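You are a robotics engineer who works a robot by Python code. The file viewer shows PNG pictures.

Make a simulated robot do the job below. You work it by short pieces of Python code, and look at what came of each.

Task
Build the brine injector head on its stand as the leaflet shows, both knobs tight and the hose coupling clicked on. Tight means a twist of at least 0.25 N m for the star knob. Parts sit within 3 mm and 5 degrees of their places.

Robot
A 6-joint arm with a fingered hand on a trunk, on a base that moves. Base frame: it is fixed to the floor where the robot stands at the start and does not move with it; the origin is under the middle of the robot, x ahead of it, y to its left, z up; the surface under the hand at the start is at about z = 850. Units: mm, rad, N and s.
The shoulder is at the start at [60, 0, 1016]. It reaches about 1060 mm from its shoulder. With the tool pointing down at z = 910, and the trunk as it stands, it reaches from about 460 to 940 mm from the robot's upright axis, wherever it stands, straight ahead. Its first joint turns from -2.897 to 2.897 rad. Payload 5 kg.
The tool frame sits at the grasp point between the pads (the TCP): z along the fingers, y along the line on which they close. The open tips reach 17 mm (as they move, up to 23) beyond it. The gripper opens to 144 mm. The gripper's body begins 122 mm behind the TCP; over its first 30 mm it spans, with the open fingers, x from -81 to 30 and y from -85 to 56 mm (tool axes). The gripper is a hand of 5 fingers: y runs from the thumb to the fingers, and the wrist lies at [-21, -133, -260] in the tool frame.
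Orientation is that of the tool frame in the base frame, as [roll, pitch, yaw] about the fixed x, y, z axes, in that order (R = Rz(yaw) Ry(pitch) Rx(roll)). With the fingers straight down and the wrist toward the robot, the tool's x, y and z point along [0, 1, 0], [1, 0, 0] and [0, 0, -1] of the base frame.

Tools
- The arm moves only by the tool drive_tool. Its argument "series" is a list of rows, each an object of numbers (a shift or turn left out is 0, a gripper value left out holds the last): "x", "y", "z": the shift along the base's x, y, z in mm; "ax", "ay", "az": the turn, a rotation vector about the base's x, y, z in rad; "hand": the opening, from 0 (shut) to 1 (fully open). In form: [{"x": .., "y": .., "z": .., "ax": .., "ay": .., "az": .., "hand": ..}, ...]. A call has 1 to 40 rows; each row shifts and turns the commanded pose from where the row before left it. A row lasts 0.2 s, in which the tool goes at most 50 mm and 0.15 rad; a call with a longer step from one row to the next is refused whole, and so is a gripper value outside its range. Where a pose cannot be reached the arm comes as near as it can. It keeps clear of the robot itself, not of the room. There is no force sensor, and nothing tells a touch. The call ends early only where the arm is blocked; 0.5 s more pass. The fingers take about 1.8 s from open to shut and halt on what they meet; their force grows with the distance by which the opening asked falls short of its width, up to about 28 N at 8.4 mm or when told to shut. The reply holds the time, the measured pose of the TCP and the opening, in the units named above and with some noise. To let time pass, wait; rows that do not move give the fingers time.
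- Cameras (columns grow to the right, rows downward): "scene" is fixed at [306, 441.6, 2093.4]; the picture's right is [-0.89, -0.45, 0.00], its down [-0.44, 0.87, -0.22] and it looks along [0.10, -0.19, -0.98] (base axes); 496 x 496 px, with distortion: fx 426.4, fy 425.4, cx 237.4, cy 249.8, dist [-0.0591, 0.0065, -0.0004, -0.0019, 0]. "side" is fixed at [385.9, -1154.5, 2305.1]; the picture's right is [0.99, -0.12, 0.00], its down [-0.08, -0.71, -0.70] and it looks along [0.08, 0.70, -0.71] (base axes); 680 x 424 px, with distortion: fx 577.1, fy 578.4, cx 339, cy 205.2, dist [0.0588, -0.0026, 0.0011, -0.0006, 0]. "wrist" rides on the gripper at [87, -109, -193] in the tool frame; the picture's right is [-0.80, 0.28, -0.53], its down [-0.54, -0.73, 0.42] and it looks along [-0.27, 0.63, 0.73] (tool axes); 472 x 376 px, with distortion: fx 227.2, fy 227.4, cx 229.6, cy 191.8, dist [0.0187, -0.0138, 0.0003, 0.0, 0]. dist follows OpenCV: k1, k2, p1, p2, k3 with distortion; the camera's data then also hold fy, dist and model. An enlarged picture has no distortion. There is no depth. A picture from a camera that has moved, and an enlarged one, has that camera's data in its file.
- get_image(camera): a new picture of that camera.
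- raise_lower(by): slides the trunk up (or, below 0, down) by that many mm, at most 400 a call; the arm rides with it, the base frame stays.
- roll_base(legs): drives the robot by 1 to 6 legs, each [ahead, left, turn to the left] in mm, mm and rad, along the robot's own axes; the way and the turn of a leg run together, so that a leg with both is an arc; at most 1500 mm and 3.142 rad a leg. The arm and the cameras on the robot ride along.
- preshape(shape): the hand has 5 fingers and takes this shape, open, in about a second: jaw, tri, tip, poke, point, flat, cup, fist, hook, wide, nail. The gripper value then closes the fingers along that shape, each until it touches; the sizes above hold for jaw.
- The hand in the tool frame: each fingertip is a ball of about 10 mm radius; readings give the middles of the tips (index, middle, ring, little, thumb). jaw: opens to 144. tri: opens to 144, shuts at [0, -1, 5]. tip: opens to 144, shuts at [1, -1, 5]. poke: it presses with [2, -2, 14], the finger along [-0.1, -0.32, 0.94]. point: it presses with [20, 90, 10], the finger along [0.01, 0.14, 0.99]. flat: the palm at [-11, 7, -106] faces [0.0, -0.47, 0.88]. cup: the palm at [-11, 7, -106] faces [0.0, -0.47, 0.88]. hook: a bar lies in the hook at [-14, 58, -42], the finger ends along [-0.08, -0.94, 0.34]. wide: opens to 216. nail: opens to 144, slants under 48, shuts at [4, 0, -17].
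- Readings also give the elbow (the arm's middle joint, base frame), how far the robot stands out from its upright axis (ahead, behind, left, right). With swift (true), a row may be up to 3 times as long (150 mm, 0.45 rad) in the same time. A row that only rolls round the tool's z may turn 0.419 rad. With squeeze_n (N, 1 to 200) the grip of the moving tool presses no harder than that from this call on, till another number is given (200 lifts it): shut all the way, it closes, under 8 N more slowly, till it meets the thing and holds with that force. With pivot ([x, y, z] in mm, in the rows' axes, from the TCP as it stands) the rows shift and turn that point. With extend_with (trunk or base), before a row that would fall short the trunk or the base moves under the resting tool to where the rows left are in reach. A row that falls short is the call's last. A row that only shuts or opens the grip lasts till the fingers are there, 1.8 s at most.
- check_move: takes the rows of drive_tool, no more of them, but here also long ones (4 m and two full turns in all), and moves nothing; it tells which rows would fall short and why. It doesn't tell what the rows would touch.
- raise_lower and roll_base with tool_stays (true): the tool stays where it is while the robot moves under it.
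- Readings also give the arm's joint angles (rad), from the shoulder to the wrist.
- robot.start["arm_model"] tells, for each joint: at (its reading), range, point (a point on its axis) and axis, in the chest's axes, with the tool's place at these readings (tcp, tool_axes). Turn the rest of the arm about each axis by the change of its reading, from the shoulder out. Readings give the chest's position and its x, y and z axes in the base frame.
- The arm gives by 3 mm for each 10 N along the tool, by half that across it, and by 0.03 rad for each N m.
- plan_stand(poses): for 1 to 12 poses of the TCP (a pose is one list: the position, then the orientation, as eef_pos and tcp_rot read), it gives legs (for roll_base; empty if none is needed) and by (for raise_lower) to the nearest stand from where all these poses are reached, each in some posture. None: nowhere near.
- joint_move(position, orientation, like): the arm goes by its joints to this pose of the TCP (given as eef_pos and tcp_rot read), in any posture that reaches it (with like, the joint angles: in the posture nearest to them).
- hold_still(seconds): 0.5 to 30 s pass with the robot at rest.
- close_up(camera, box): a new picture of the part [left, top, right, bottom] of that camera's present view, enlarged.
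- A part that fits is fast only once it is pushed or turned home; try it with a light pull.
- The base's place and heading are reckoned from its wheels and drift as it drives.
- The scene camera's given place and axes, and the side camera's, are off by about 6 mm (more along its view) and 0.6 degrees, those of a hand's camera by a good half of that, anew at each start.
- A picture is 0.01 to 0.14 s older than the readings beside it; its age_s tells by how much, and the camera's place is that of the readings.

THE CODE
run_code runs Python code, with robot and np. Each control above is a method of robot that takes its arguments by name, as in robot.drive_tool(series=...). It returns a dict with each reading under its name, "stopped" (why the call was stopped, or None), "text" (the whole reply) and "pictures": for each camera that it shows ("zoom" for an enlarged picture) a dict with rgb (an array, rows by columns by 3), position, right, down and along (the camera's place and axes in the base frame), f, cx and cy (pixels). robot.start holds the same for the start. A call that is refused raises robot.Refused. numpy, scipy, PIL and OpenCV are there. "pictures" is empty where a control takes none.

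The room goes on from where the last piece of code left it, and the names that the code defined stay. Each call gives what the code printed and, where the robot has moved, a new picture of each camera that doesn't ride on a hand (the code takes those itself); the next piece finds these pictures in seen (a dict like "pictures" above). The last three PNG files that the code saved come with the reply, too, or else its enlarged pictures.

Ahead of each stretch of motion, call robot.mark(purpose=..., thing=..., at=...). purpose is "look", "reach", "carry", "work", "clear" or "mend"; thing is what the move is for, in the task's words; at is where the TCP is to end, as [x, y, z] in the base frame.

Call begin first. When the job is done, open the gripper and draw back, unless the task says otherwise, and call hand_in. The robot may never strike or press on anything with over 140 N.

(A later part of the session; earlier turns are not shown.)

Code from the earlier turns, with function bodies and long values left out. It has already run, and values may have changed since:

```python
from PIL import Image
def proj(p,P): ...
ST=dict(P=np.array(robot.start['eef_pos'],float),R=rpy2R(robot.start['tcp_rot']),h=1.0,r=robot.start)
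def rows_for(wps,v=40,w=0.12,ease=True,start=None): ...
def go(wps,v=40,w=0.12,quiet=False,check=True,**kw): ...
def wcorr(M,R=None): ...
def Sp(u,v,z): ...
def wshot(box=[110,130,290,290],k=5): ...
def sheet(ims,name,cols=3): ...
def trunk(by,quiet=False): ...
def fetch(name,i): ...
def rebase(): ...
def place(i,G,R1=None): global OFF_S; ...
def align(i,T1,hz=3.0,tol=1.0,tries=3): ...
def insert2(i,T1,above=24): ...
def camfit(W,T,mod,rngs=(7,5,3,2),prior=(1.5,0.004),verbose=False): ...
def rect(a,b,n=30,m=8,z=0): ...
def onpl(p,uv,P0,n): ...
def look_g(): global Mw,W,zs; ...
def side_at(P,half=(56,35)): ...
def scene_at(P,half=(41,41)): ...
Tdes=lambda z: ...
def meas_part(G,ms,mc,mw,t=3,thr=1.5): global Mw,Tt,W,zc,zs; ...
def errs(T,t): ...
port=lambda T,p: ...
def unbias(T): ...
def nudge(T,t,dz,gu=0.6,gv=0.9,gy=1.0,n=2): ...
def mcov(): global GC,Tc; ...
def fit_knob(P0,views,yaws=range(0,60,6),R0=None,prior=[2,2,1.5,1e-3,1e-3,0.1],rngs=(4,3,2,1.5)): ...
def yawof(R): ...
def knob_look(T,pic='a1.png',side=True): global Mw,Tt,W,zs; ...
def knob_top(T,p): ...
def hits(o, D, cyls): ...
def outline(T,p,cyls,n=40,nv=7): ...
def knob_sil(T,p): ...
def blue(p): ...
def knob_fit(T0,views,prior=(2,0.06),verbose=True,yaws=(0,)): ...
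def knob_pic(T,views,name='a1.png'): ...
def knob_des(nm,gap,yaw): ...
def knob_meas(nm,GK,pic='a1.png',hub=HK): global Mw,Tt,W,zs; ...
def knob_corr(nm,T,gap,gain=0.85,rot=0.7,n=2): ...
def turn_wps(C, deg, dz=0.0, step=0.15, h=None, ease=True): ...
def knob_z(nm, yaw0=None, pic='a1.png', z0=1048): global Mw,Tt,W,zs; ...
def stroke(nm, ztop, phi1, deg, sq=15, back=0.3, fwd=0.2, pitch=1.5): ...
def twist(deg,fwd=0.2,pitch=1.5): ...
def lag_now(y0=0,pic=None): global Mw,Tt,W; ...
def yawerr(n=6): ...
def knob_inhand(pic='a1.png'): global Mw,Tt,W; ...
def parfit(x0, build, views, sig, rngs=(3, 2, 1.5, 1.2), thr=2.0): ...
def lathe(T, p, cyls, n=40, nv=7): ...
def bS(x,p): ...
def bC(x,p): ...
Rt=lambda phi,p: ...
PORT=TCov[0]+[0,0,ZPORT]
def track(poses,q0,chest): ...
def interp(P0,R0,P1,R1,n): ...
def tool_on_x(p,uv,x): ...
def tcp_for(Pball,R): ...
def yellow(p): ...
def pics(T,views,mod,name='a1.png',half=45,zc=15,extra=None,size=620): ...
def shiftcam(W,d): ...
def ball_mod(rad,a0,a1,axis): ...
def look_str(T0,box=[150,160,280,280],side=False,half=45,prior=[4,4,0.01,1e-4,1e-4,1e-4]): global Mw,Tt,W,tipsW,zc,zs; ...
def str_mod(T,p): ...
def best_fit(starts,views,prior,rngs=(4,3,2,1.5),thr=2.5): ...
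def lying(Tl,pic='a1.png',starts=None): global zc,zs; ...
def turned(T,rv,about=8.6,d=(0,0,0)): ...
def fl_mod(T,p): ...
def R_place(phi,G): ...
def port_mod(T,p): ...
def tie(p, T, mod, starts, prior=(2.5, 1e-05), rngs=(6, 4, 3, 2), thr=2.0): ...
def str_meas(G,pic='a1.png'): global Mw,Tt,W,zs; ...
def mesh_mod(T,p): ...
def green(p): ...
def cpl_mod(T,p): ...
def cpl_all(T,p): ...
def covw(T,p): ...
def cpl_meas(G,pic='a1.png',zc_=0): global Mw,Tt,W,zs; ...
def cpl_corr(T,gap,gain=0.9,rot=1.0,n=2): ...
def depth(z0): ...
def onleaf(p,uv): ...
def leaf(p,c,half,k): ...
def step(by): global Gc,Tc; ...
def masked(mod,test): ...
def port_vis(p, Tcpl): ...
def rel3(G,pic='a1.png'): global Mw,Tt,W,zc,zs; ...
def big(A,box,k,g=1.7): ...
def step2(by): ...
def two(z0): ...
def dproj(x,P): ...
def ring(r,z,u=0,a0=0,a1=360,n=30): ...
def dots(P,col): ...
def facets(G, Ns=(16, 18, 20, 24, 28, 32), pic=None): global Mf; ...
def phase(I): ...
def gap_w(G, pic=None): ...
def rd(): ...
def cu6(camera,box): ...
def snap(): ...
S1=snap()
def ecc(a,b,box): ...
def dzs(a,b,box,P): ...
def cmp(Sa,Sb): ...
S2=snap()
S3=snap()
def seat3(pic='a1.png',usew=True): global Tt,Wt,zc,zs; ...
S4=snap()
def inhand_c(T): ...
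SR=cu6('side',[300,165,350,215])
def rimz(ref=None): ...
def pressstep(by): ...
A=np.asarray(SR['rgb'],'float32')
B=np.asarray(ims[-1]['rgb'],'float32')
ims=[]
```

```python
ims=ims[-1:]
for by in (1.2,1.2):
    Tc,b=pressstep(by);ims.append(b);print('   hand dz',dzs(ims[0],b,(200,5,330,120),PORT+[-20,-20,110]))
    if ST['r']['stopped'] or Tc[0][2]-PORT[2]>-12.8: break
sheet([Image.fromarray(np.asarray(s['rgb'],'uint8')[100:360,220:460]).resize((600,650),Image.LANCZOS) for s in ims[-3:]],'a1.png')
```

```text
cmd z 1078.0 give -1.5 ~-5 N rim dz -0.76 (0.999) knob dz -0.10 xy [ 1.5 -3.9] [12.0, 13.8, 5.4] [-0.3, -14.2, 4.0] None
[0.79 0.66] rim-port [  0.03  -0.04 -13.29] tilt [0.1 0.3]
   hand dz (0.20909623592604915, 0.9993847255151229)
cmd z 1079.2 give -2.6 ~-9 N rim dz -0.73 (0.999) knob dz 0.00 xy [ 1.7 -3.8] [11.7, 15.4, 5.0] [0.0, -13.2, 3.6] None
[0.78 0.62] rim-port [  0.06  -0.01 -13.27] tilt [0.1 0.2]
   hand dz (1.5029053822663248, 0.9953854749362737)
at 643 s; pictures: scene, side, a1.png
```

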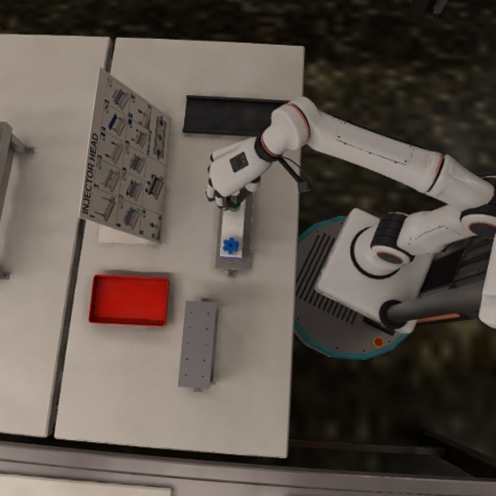

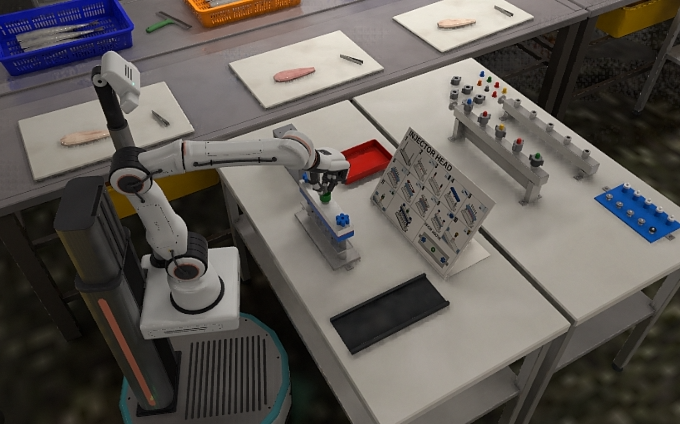

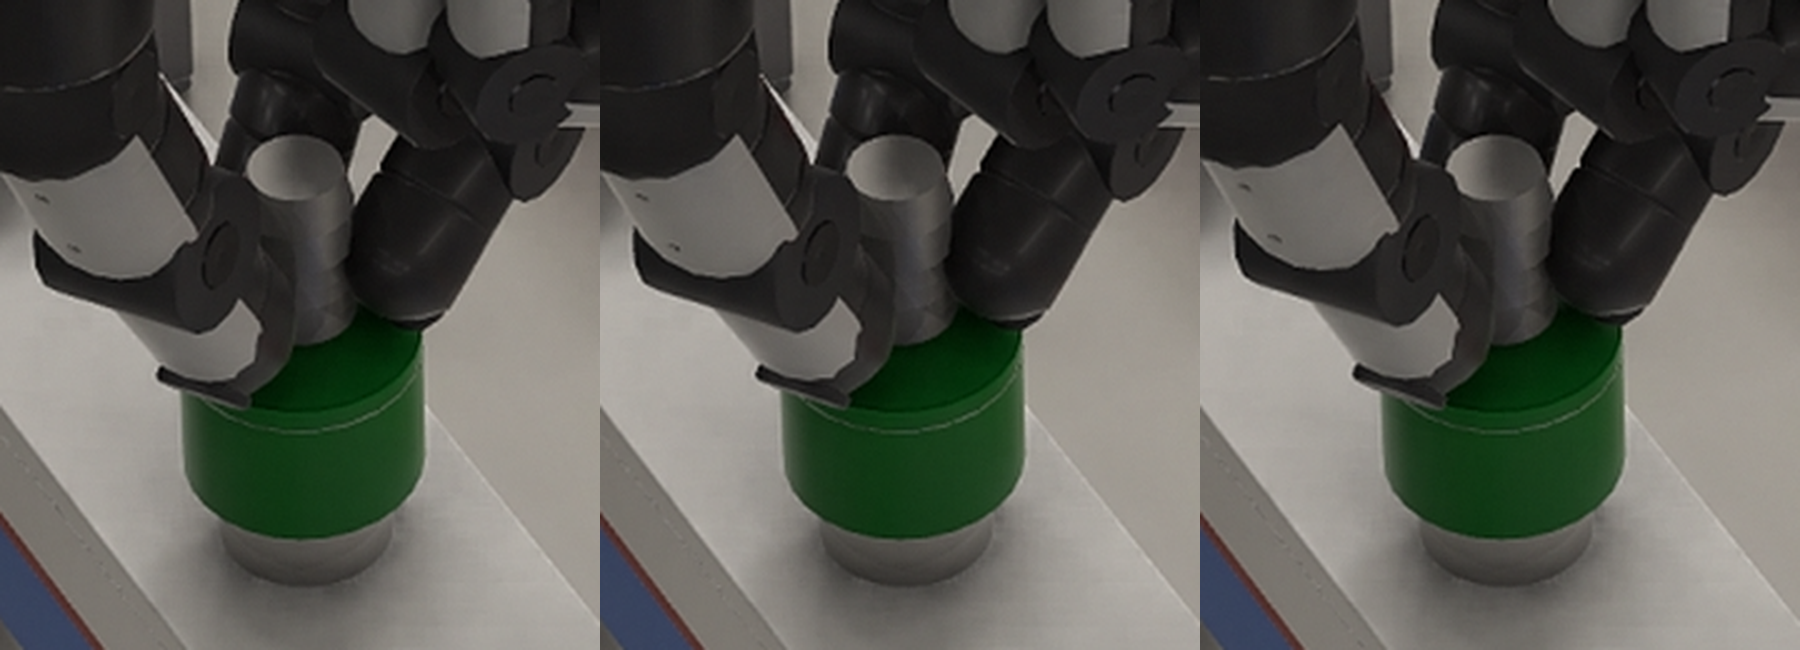

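```python
b=cu6('side',[300,165,350,215])
for nm,ref in (('SR',SR),('S4',S4[1]),('S3',S3[1]),('S2',S2[1]),('S1',S1[1])):
    out=[]
    for n2,box in (('portfoot',(315,322,372,345)),('knobR',(450,395,545,423)),('knobL',(140,70,178,150)),('base',(70,350,200,423))):
        s,cc=ecc(ref,b,box);out.append('%s %s %.3f'%(n2,s.round(2),cc))
    print(nm,' | '.join(out))
print('hand vs SR',dzs(SR,b,(200,5,330,120),PORT+[-20,-20,110]))
Gc,Mw=inhand_c(Tc)
A=np.asarray(SR['rgb'],'float32');B=np.asarray(b['rgb'],'float32')
Image.fromarray(np.clip(128+3*(B-A),0,255).astype('uint8')).resize((1360,846),Image.LANCZOS).save('a1.png')
```

```text
SR portfoot [0.17 0.07] 0.998 | knobR [-0.01  0.53] 0.978 | knobL [-0.    0.27] 0.999 | base [-0.02 -0.02] 1.000
S4 portfoot [0.34 0.05] 0.996 | knobR [0.01 0.59] 0.975 | knobL [0.   0.32] 0.999 | base [-0.03  0.01] 1.000
S3 portfoot [-0.34  0.2 ] 0.995 | knobR [-0.08  0.57] 0.975 | knobL [-0.01  0.29] 0.998 | base [-0.02  0.01] 1.000
S2 portfoot [0.16 0.16] 0.990 | knobR [-0.11  0.59] 0.977 | knobL [0.44 0.51] 0.936 | base [0.02 0.02] 1.000
S1 portfoot [ 0.53 -0.13] 0.989 | knobR [-0.13  0.58] 0.977 | knobL [0.32 0.53] 0.945 | base [0.   0.01] 1.000
hand vs SR (1.5668326060689688, 0.9909683399848364)
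in hand [-0.1  1.4 44. ] top [  0.3   3.4 -13.9] read-cmd [ 0.3 -3.8 -2.1]
at 643 s; pictures: a1.png
```

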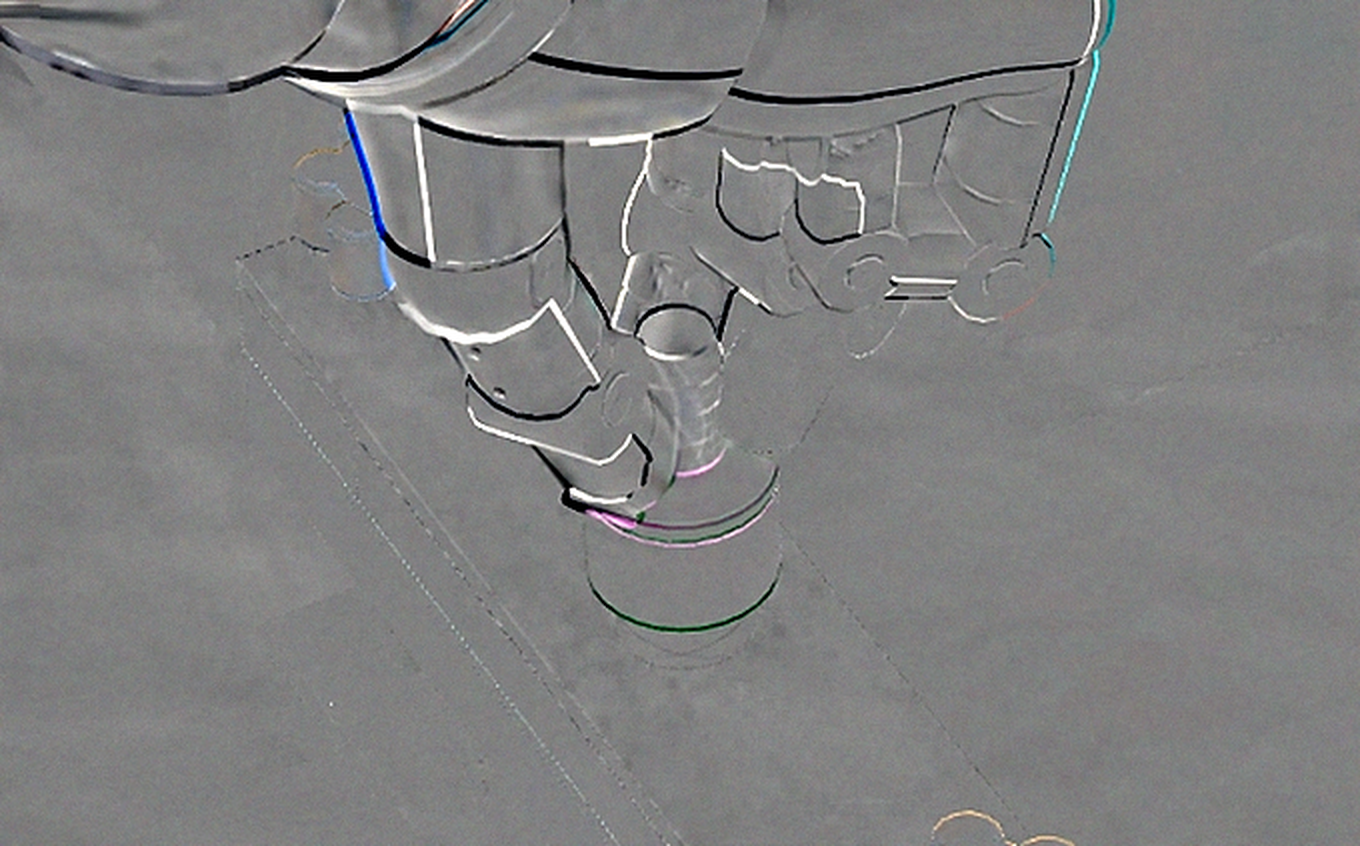

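```python
P0_=ST['P'].copy();print(P0_,ST['h'])
for end in ([360,110,1210],[390,110,1210],[410,115,1200]):
    wps=[dict(P=P0_+[0,0,-1],h=0.22,n=3),dict(P=P0_+[0,0,22],h=0.33,n=2),dict(P=P0_+[0,0,58],h=0.45,n=1),dict(P=P0_+[-15,-3,90],h=0.6,n=1),dict(P=np.array(end,float),h=1.0,n=4)]
    rows,_=rows_for(wps,40,0.12);c=robot.check_move(series=rows);print(end,c['text'][:400])
```

```text
[ 484.51  134.69 1079.16] 0.0
[360, 110, 1210] would fall short: row 11 (row 11: the arm would meet the robot's body; short by 15.0 mm and 0.0 rad; the last pose is in reach with the trunk moved by -50.0 mm; with extend_with the robot looks for a place from which the rows are in reach)
fingertips at the last pose, as now bent (base frame): [[363.0, 126.0, 1203.0], [379.0, 108.0, 1204.0], [380.0, 76.0, 1300.0], [390.0, 62.0, 1307.0], [351.0, 97
[390, 110, 1210] every row is in reach
fingertips at the last pose, as now bent (base frame): [[393.0, 126.0, 1203.0], [409.0, 108.0, 1204.0], [410.0, 76.0, 1300.0], [420.0, 62.0, 1307.0], [381.0, 97.0, 1203.0]]
[410, 115, 1200] every row is in reach
fingertips at the last pose, as now bent (base frame): [[413.0, 131.0, 1193.0], [429.0, 113.0, 1194.0], [430.0, 80.0, 1290.0], [440.0, 67.0, 1297.0], [401.0, 102.0, 1193.0]]
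at 643 s; pictures: scene, side
```

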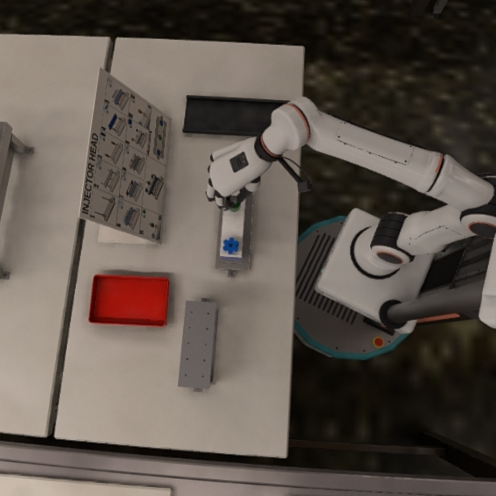

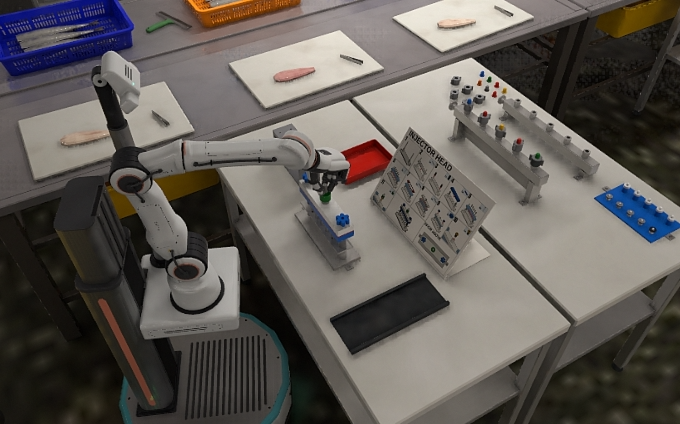

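```python
end=np.array([405.,115,1205])
robot.mark(purpose='clear',thing='hose coupling',at=[float(x) for x in end])
wps=[dict(h=0.24,n=1),dict(P=P0_+[0,0,8],h=0.3,n=1),dict(P=P0_+[0,0,28],h=0.38,n=1),dict(P=P0_+[-1,0,58],h=0.48,n=1),dict(P=P0_+[-14,-3,88],h=0.59,n=1),dict(P=P0_+[-40,-10,110],h=0.7,n=1),dict(P=P0_+[-65,-16,121],h=0.81,n=1),dict(P=end,h=0.92,n=1)]
go(wps,squeeze_n=200)
Tc=seat3(pic='a1.png')
a=side_at(Sp(0,0,980),(56,62));c=scene_at(Sp(0,0,1000),(40,62))
sheet([Image.fromarray(np.asarray(s['rgb'],'uint8')) for s in (a,c)],'a2.png')
```

```text
check: every row is in reach
fingertips at the last pose, as now bent (base frame): [[408.0, 131.0, 1198.0], [424.0, 113.0, 1198.0], [425.0, 80.0, 1295.0], [435.0, 67.0, 1301.0], [396.0, 102.0, 1198.0]]
t 646.1 stopped None P [ 406.6  110.8 1203.3] err [ 1.6 -4.2 -1.7] rot err mrad [ 4.49 -7.43 -4.39] w 110.8
  tips [[13.5, 66.0, 6.4], [-11.8, 66.2, 6.3], [-34.8, -10.5, -79.4], [-50.3, -12.1, -88.1], [-0.7, -68.2, 4.1]] q [0.019, -0.457, 0.0, 1.742, -0.014, 1.646, -1.267] chest [0.7, 1.5, 971.0]
[0.96 0.57] rim-port [ -0.02  -0.08 -13.15] tilt [0.2 0.2]
at 646 s; pictures: scene, side, a1.png, a2.png
```

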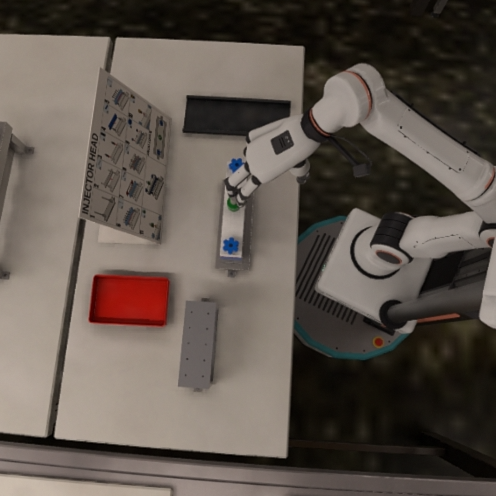

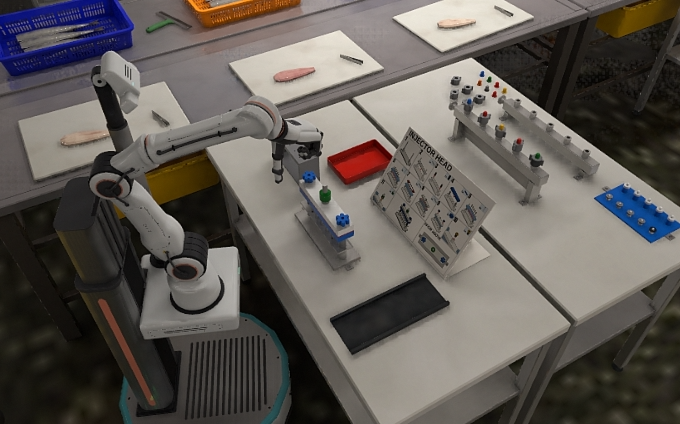

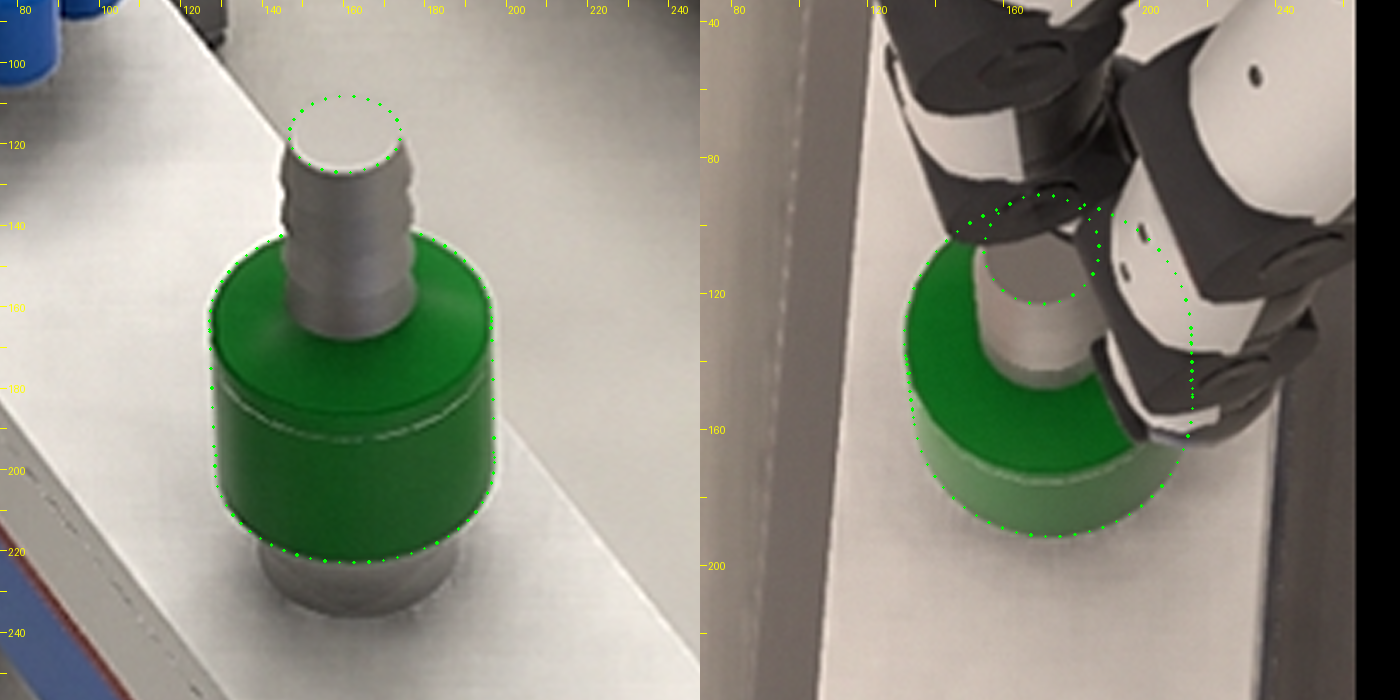

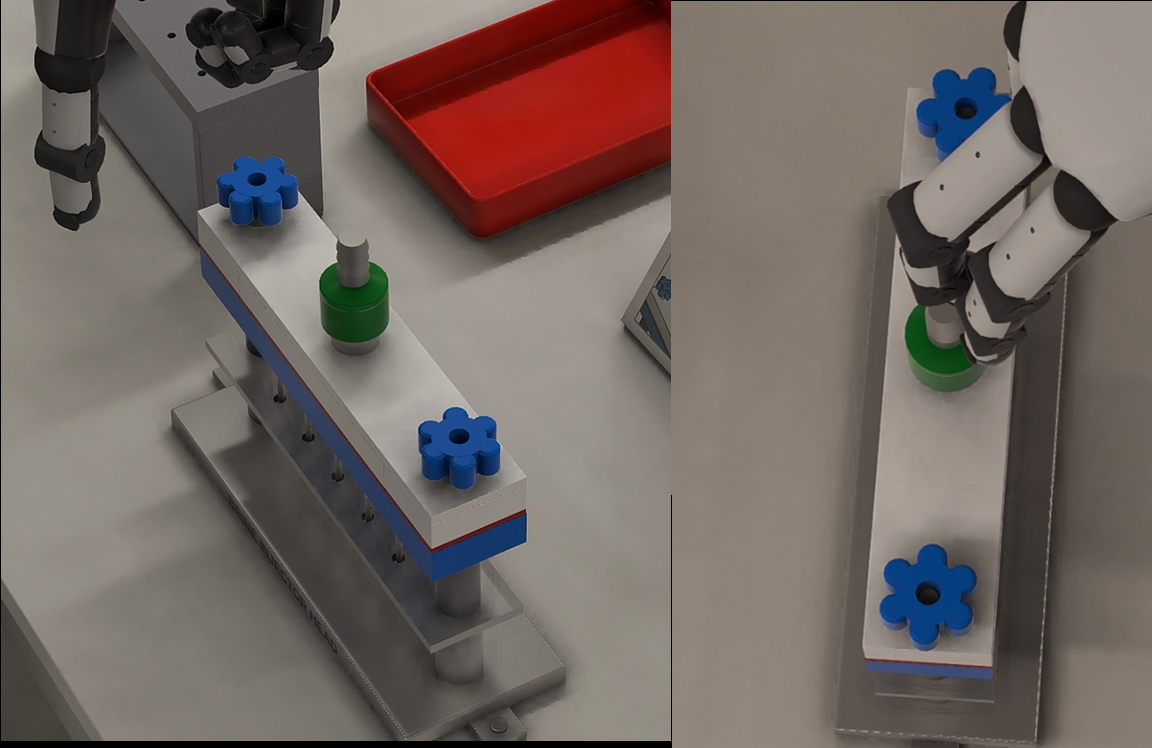

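```python
(z,cc),_,b=rimz();print('rim dz',round(z,2),round(cc,3))
for n2,box in (('knobR',(450,395,545,423)),('knobL',(140,70,178,150))): print(n2,ecc(SR,b,box))
w=robot.get_image(camera='wrist')['pictures']['wrist'];print(proj(wcorr(w),np.array([Sp(-130,0,900),Sp(130,0,900),Sp(-130,0,1090),Sp(130,0,1090),Sp(0,0,1090)])).round(0))
Mw=wshot([110,90,350,340],5);Image.fromarray(np.clip(np.asarray(Mw['rgb'],'float32')*1.3,0,255).astype('uint8')).save('a1.png')
Image.fromarray(np.asarray(w['rgb'],'uint8')).resize((944,752),Image.LANCZOS).save('a2.png')
```

```text
rim dz -0.67 0.999
knobR (array([0.05, 0.18]), 0.9680419664028512)
knobL (array([-0.06,  0.15]), 0.9957918771212869)
[[216. 303.]
 [142. 214.]
 [273. 291.]
 [171. 170.]
 [222. 231.]]
at 646 s; pictures: a1.png, a2.png
```

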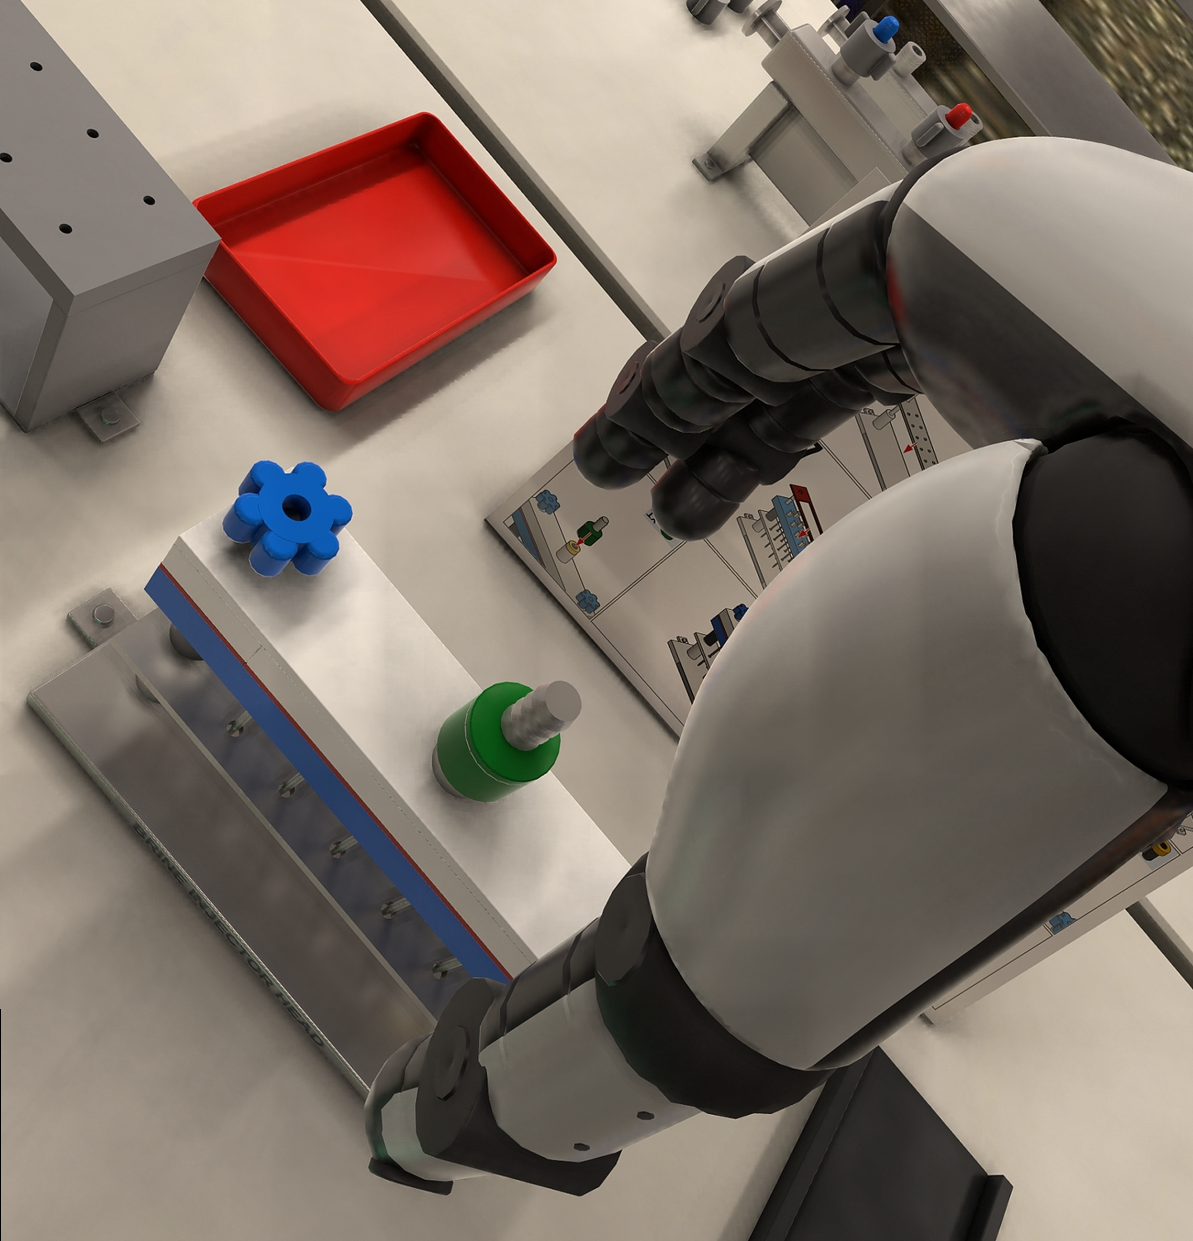

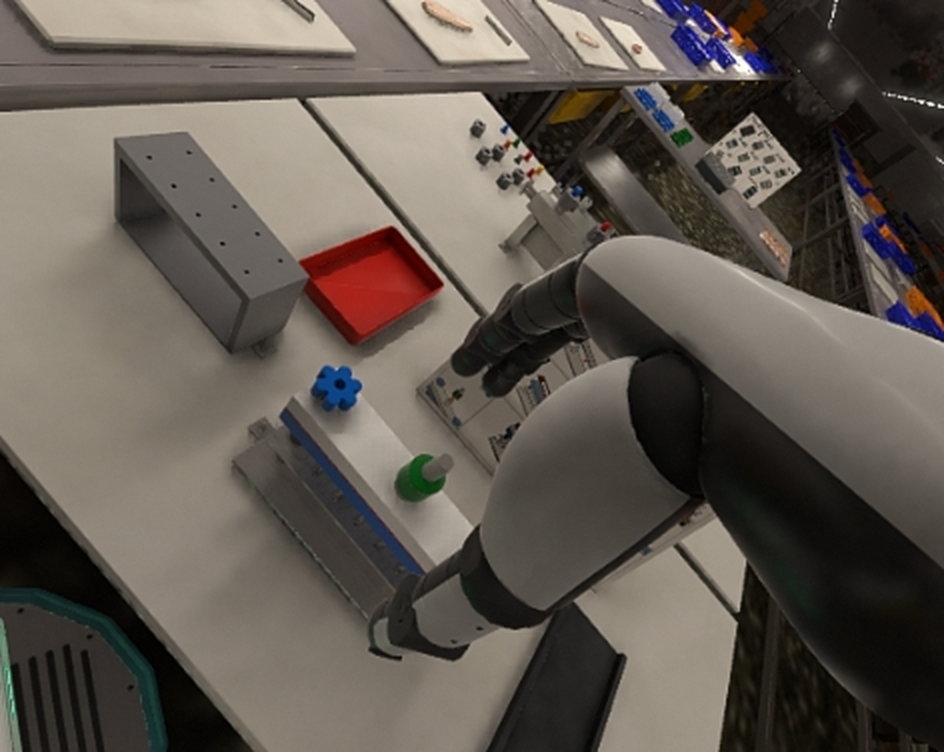

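```python
ref=ims[-1]
for n2,box in (('rim',(305,280,380,318)),('spigot top',(322,150,362,182)),('portfoot',(315,322,372,345)),('cover edge L',(120,200,230,270)),('knobR',(452,398,540,419)),('knobL',(140,70,178,150)),('base',(70,350,200,419))):
    try: print(n2,'vs pull',ecc(ref,b,box)[0].round(2),'vs before click',ecc(SR,b,box)[0].round(2),'vs free',ecc(S3[1],b,box)[0].round(2))
    except Exception as e: print(n2,'fail')
def dd(a,b):
    A=np.asarray(a['rgb'],'float32');B=np.asarray(b['rgb'],'float32');B=B*np.median(A[340:,560:]/B[340:,560:],axis=(0,1))
    return Image.fromarray(np.clip(128+3*(B-A),0,255).astype('uint8')[40:,100:580]).resize((960,766),Image.LANCZOS)
sheet([dd(ref,b),dd(S3[1],b)],'a1.png')
```

```text
rim vs pull [-0.01 -0.13] vs before click [-0.08  1.29] vs free [-2.47  0.84]
spigot top vs pull [-270.3   108.89] vs before click [188.49  74.4 ] vs free [68.9  43.14]
portfoot vs pull [ 0.21 -0.19] vs before click [ 0.39 -0.11] vs free [-0.14  0.01]
cover edge L vs pull [-0.83 -1.1 ] vs before click [-1.09 -1.33] vs free [-19.22 -25.79]
knobR vs pull [-0.03 -0.2 ] vs before click [-0.01  0.17] vs free [-0.05  0.2 ]
knobL vs pull [-0.05 -0.13] vs before click [-0.06  0.15] vs free [-0.06  0.14]
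base vs pull [ 0.   -0.02] vs before click [-0.02 -0.02] vs free [-0.01 -0.  ]
at 646 s; pictures: a1.png
```

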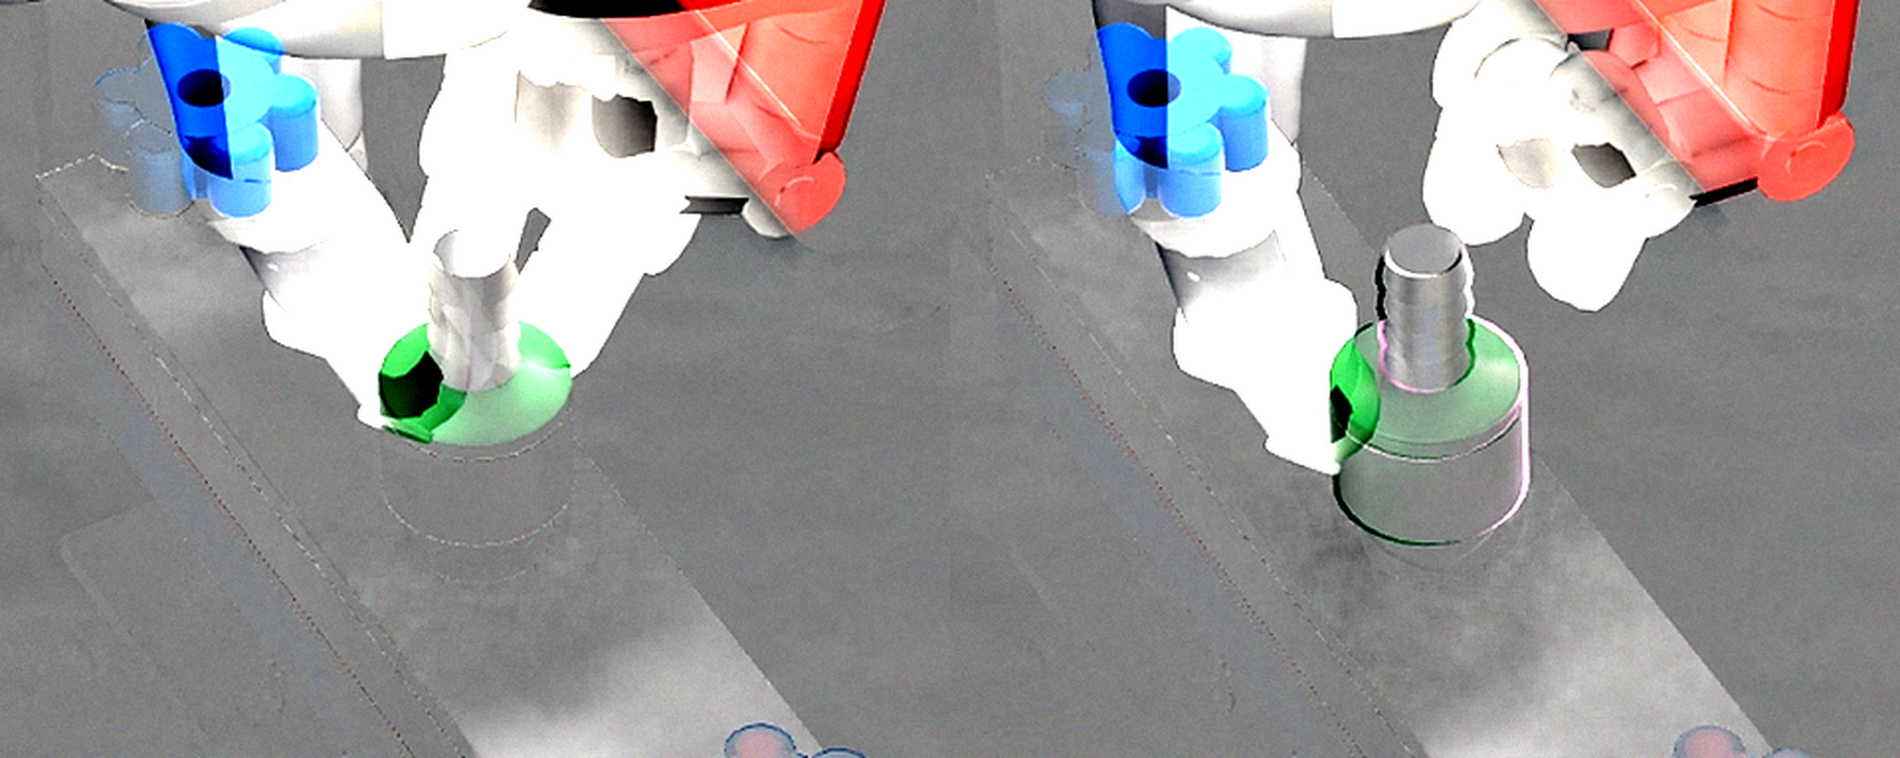

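Request:
hand_in()

```text
Handed in.
```

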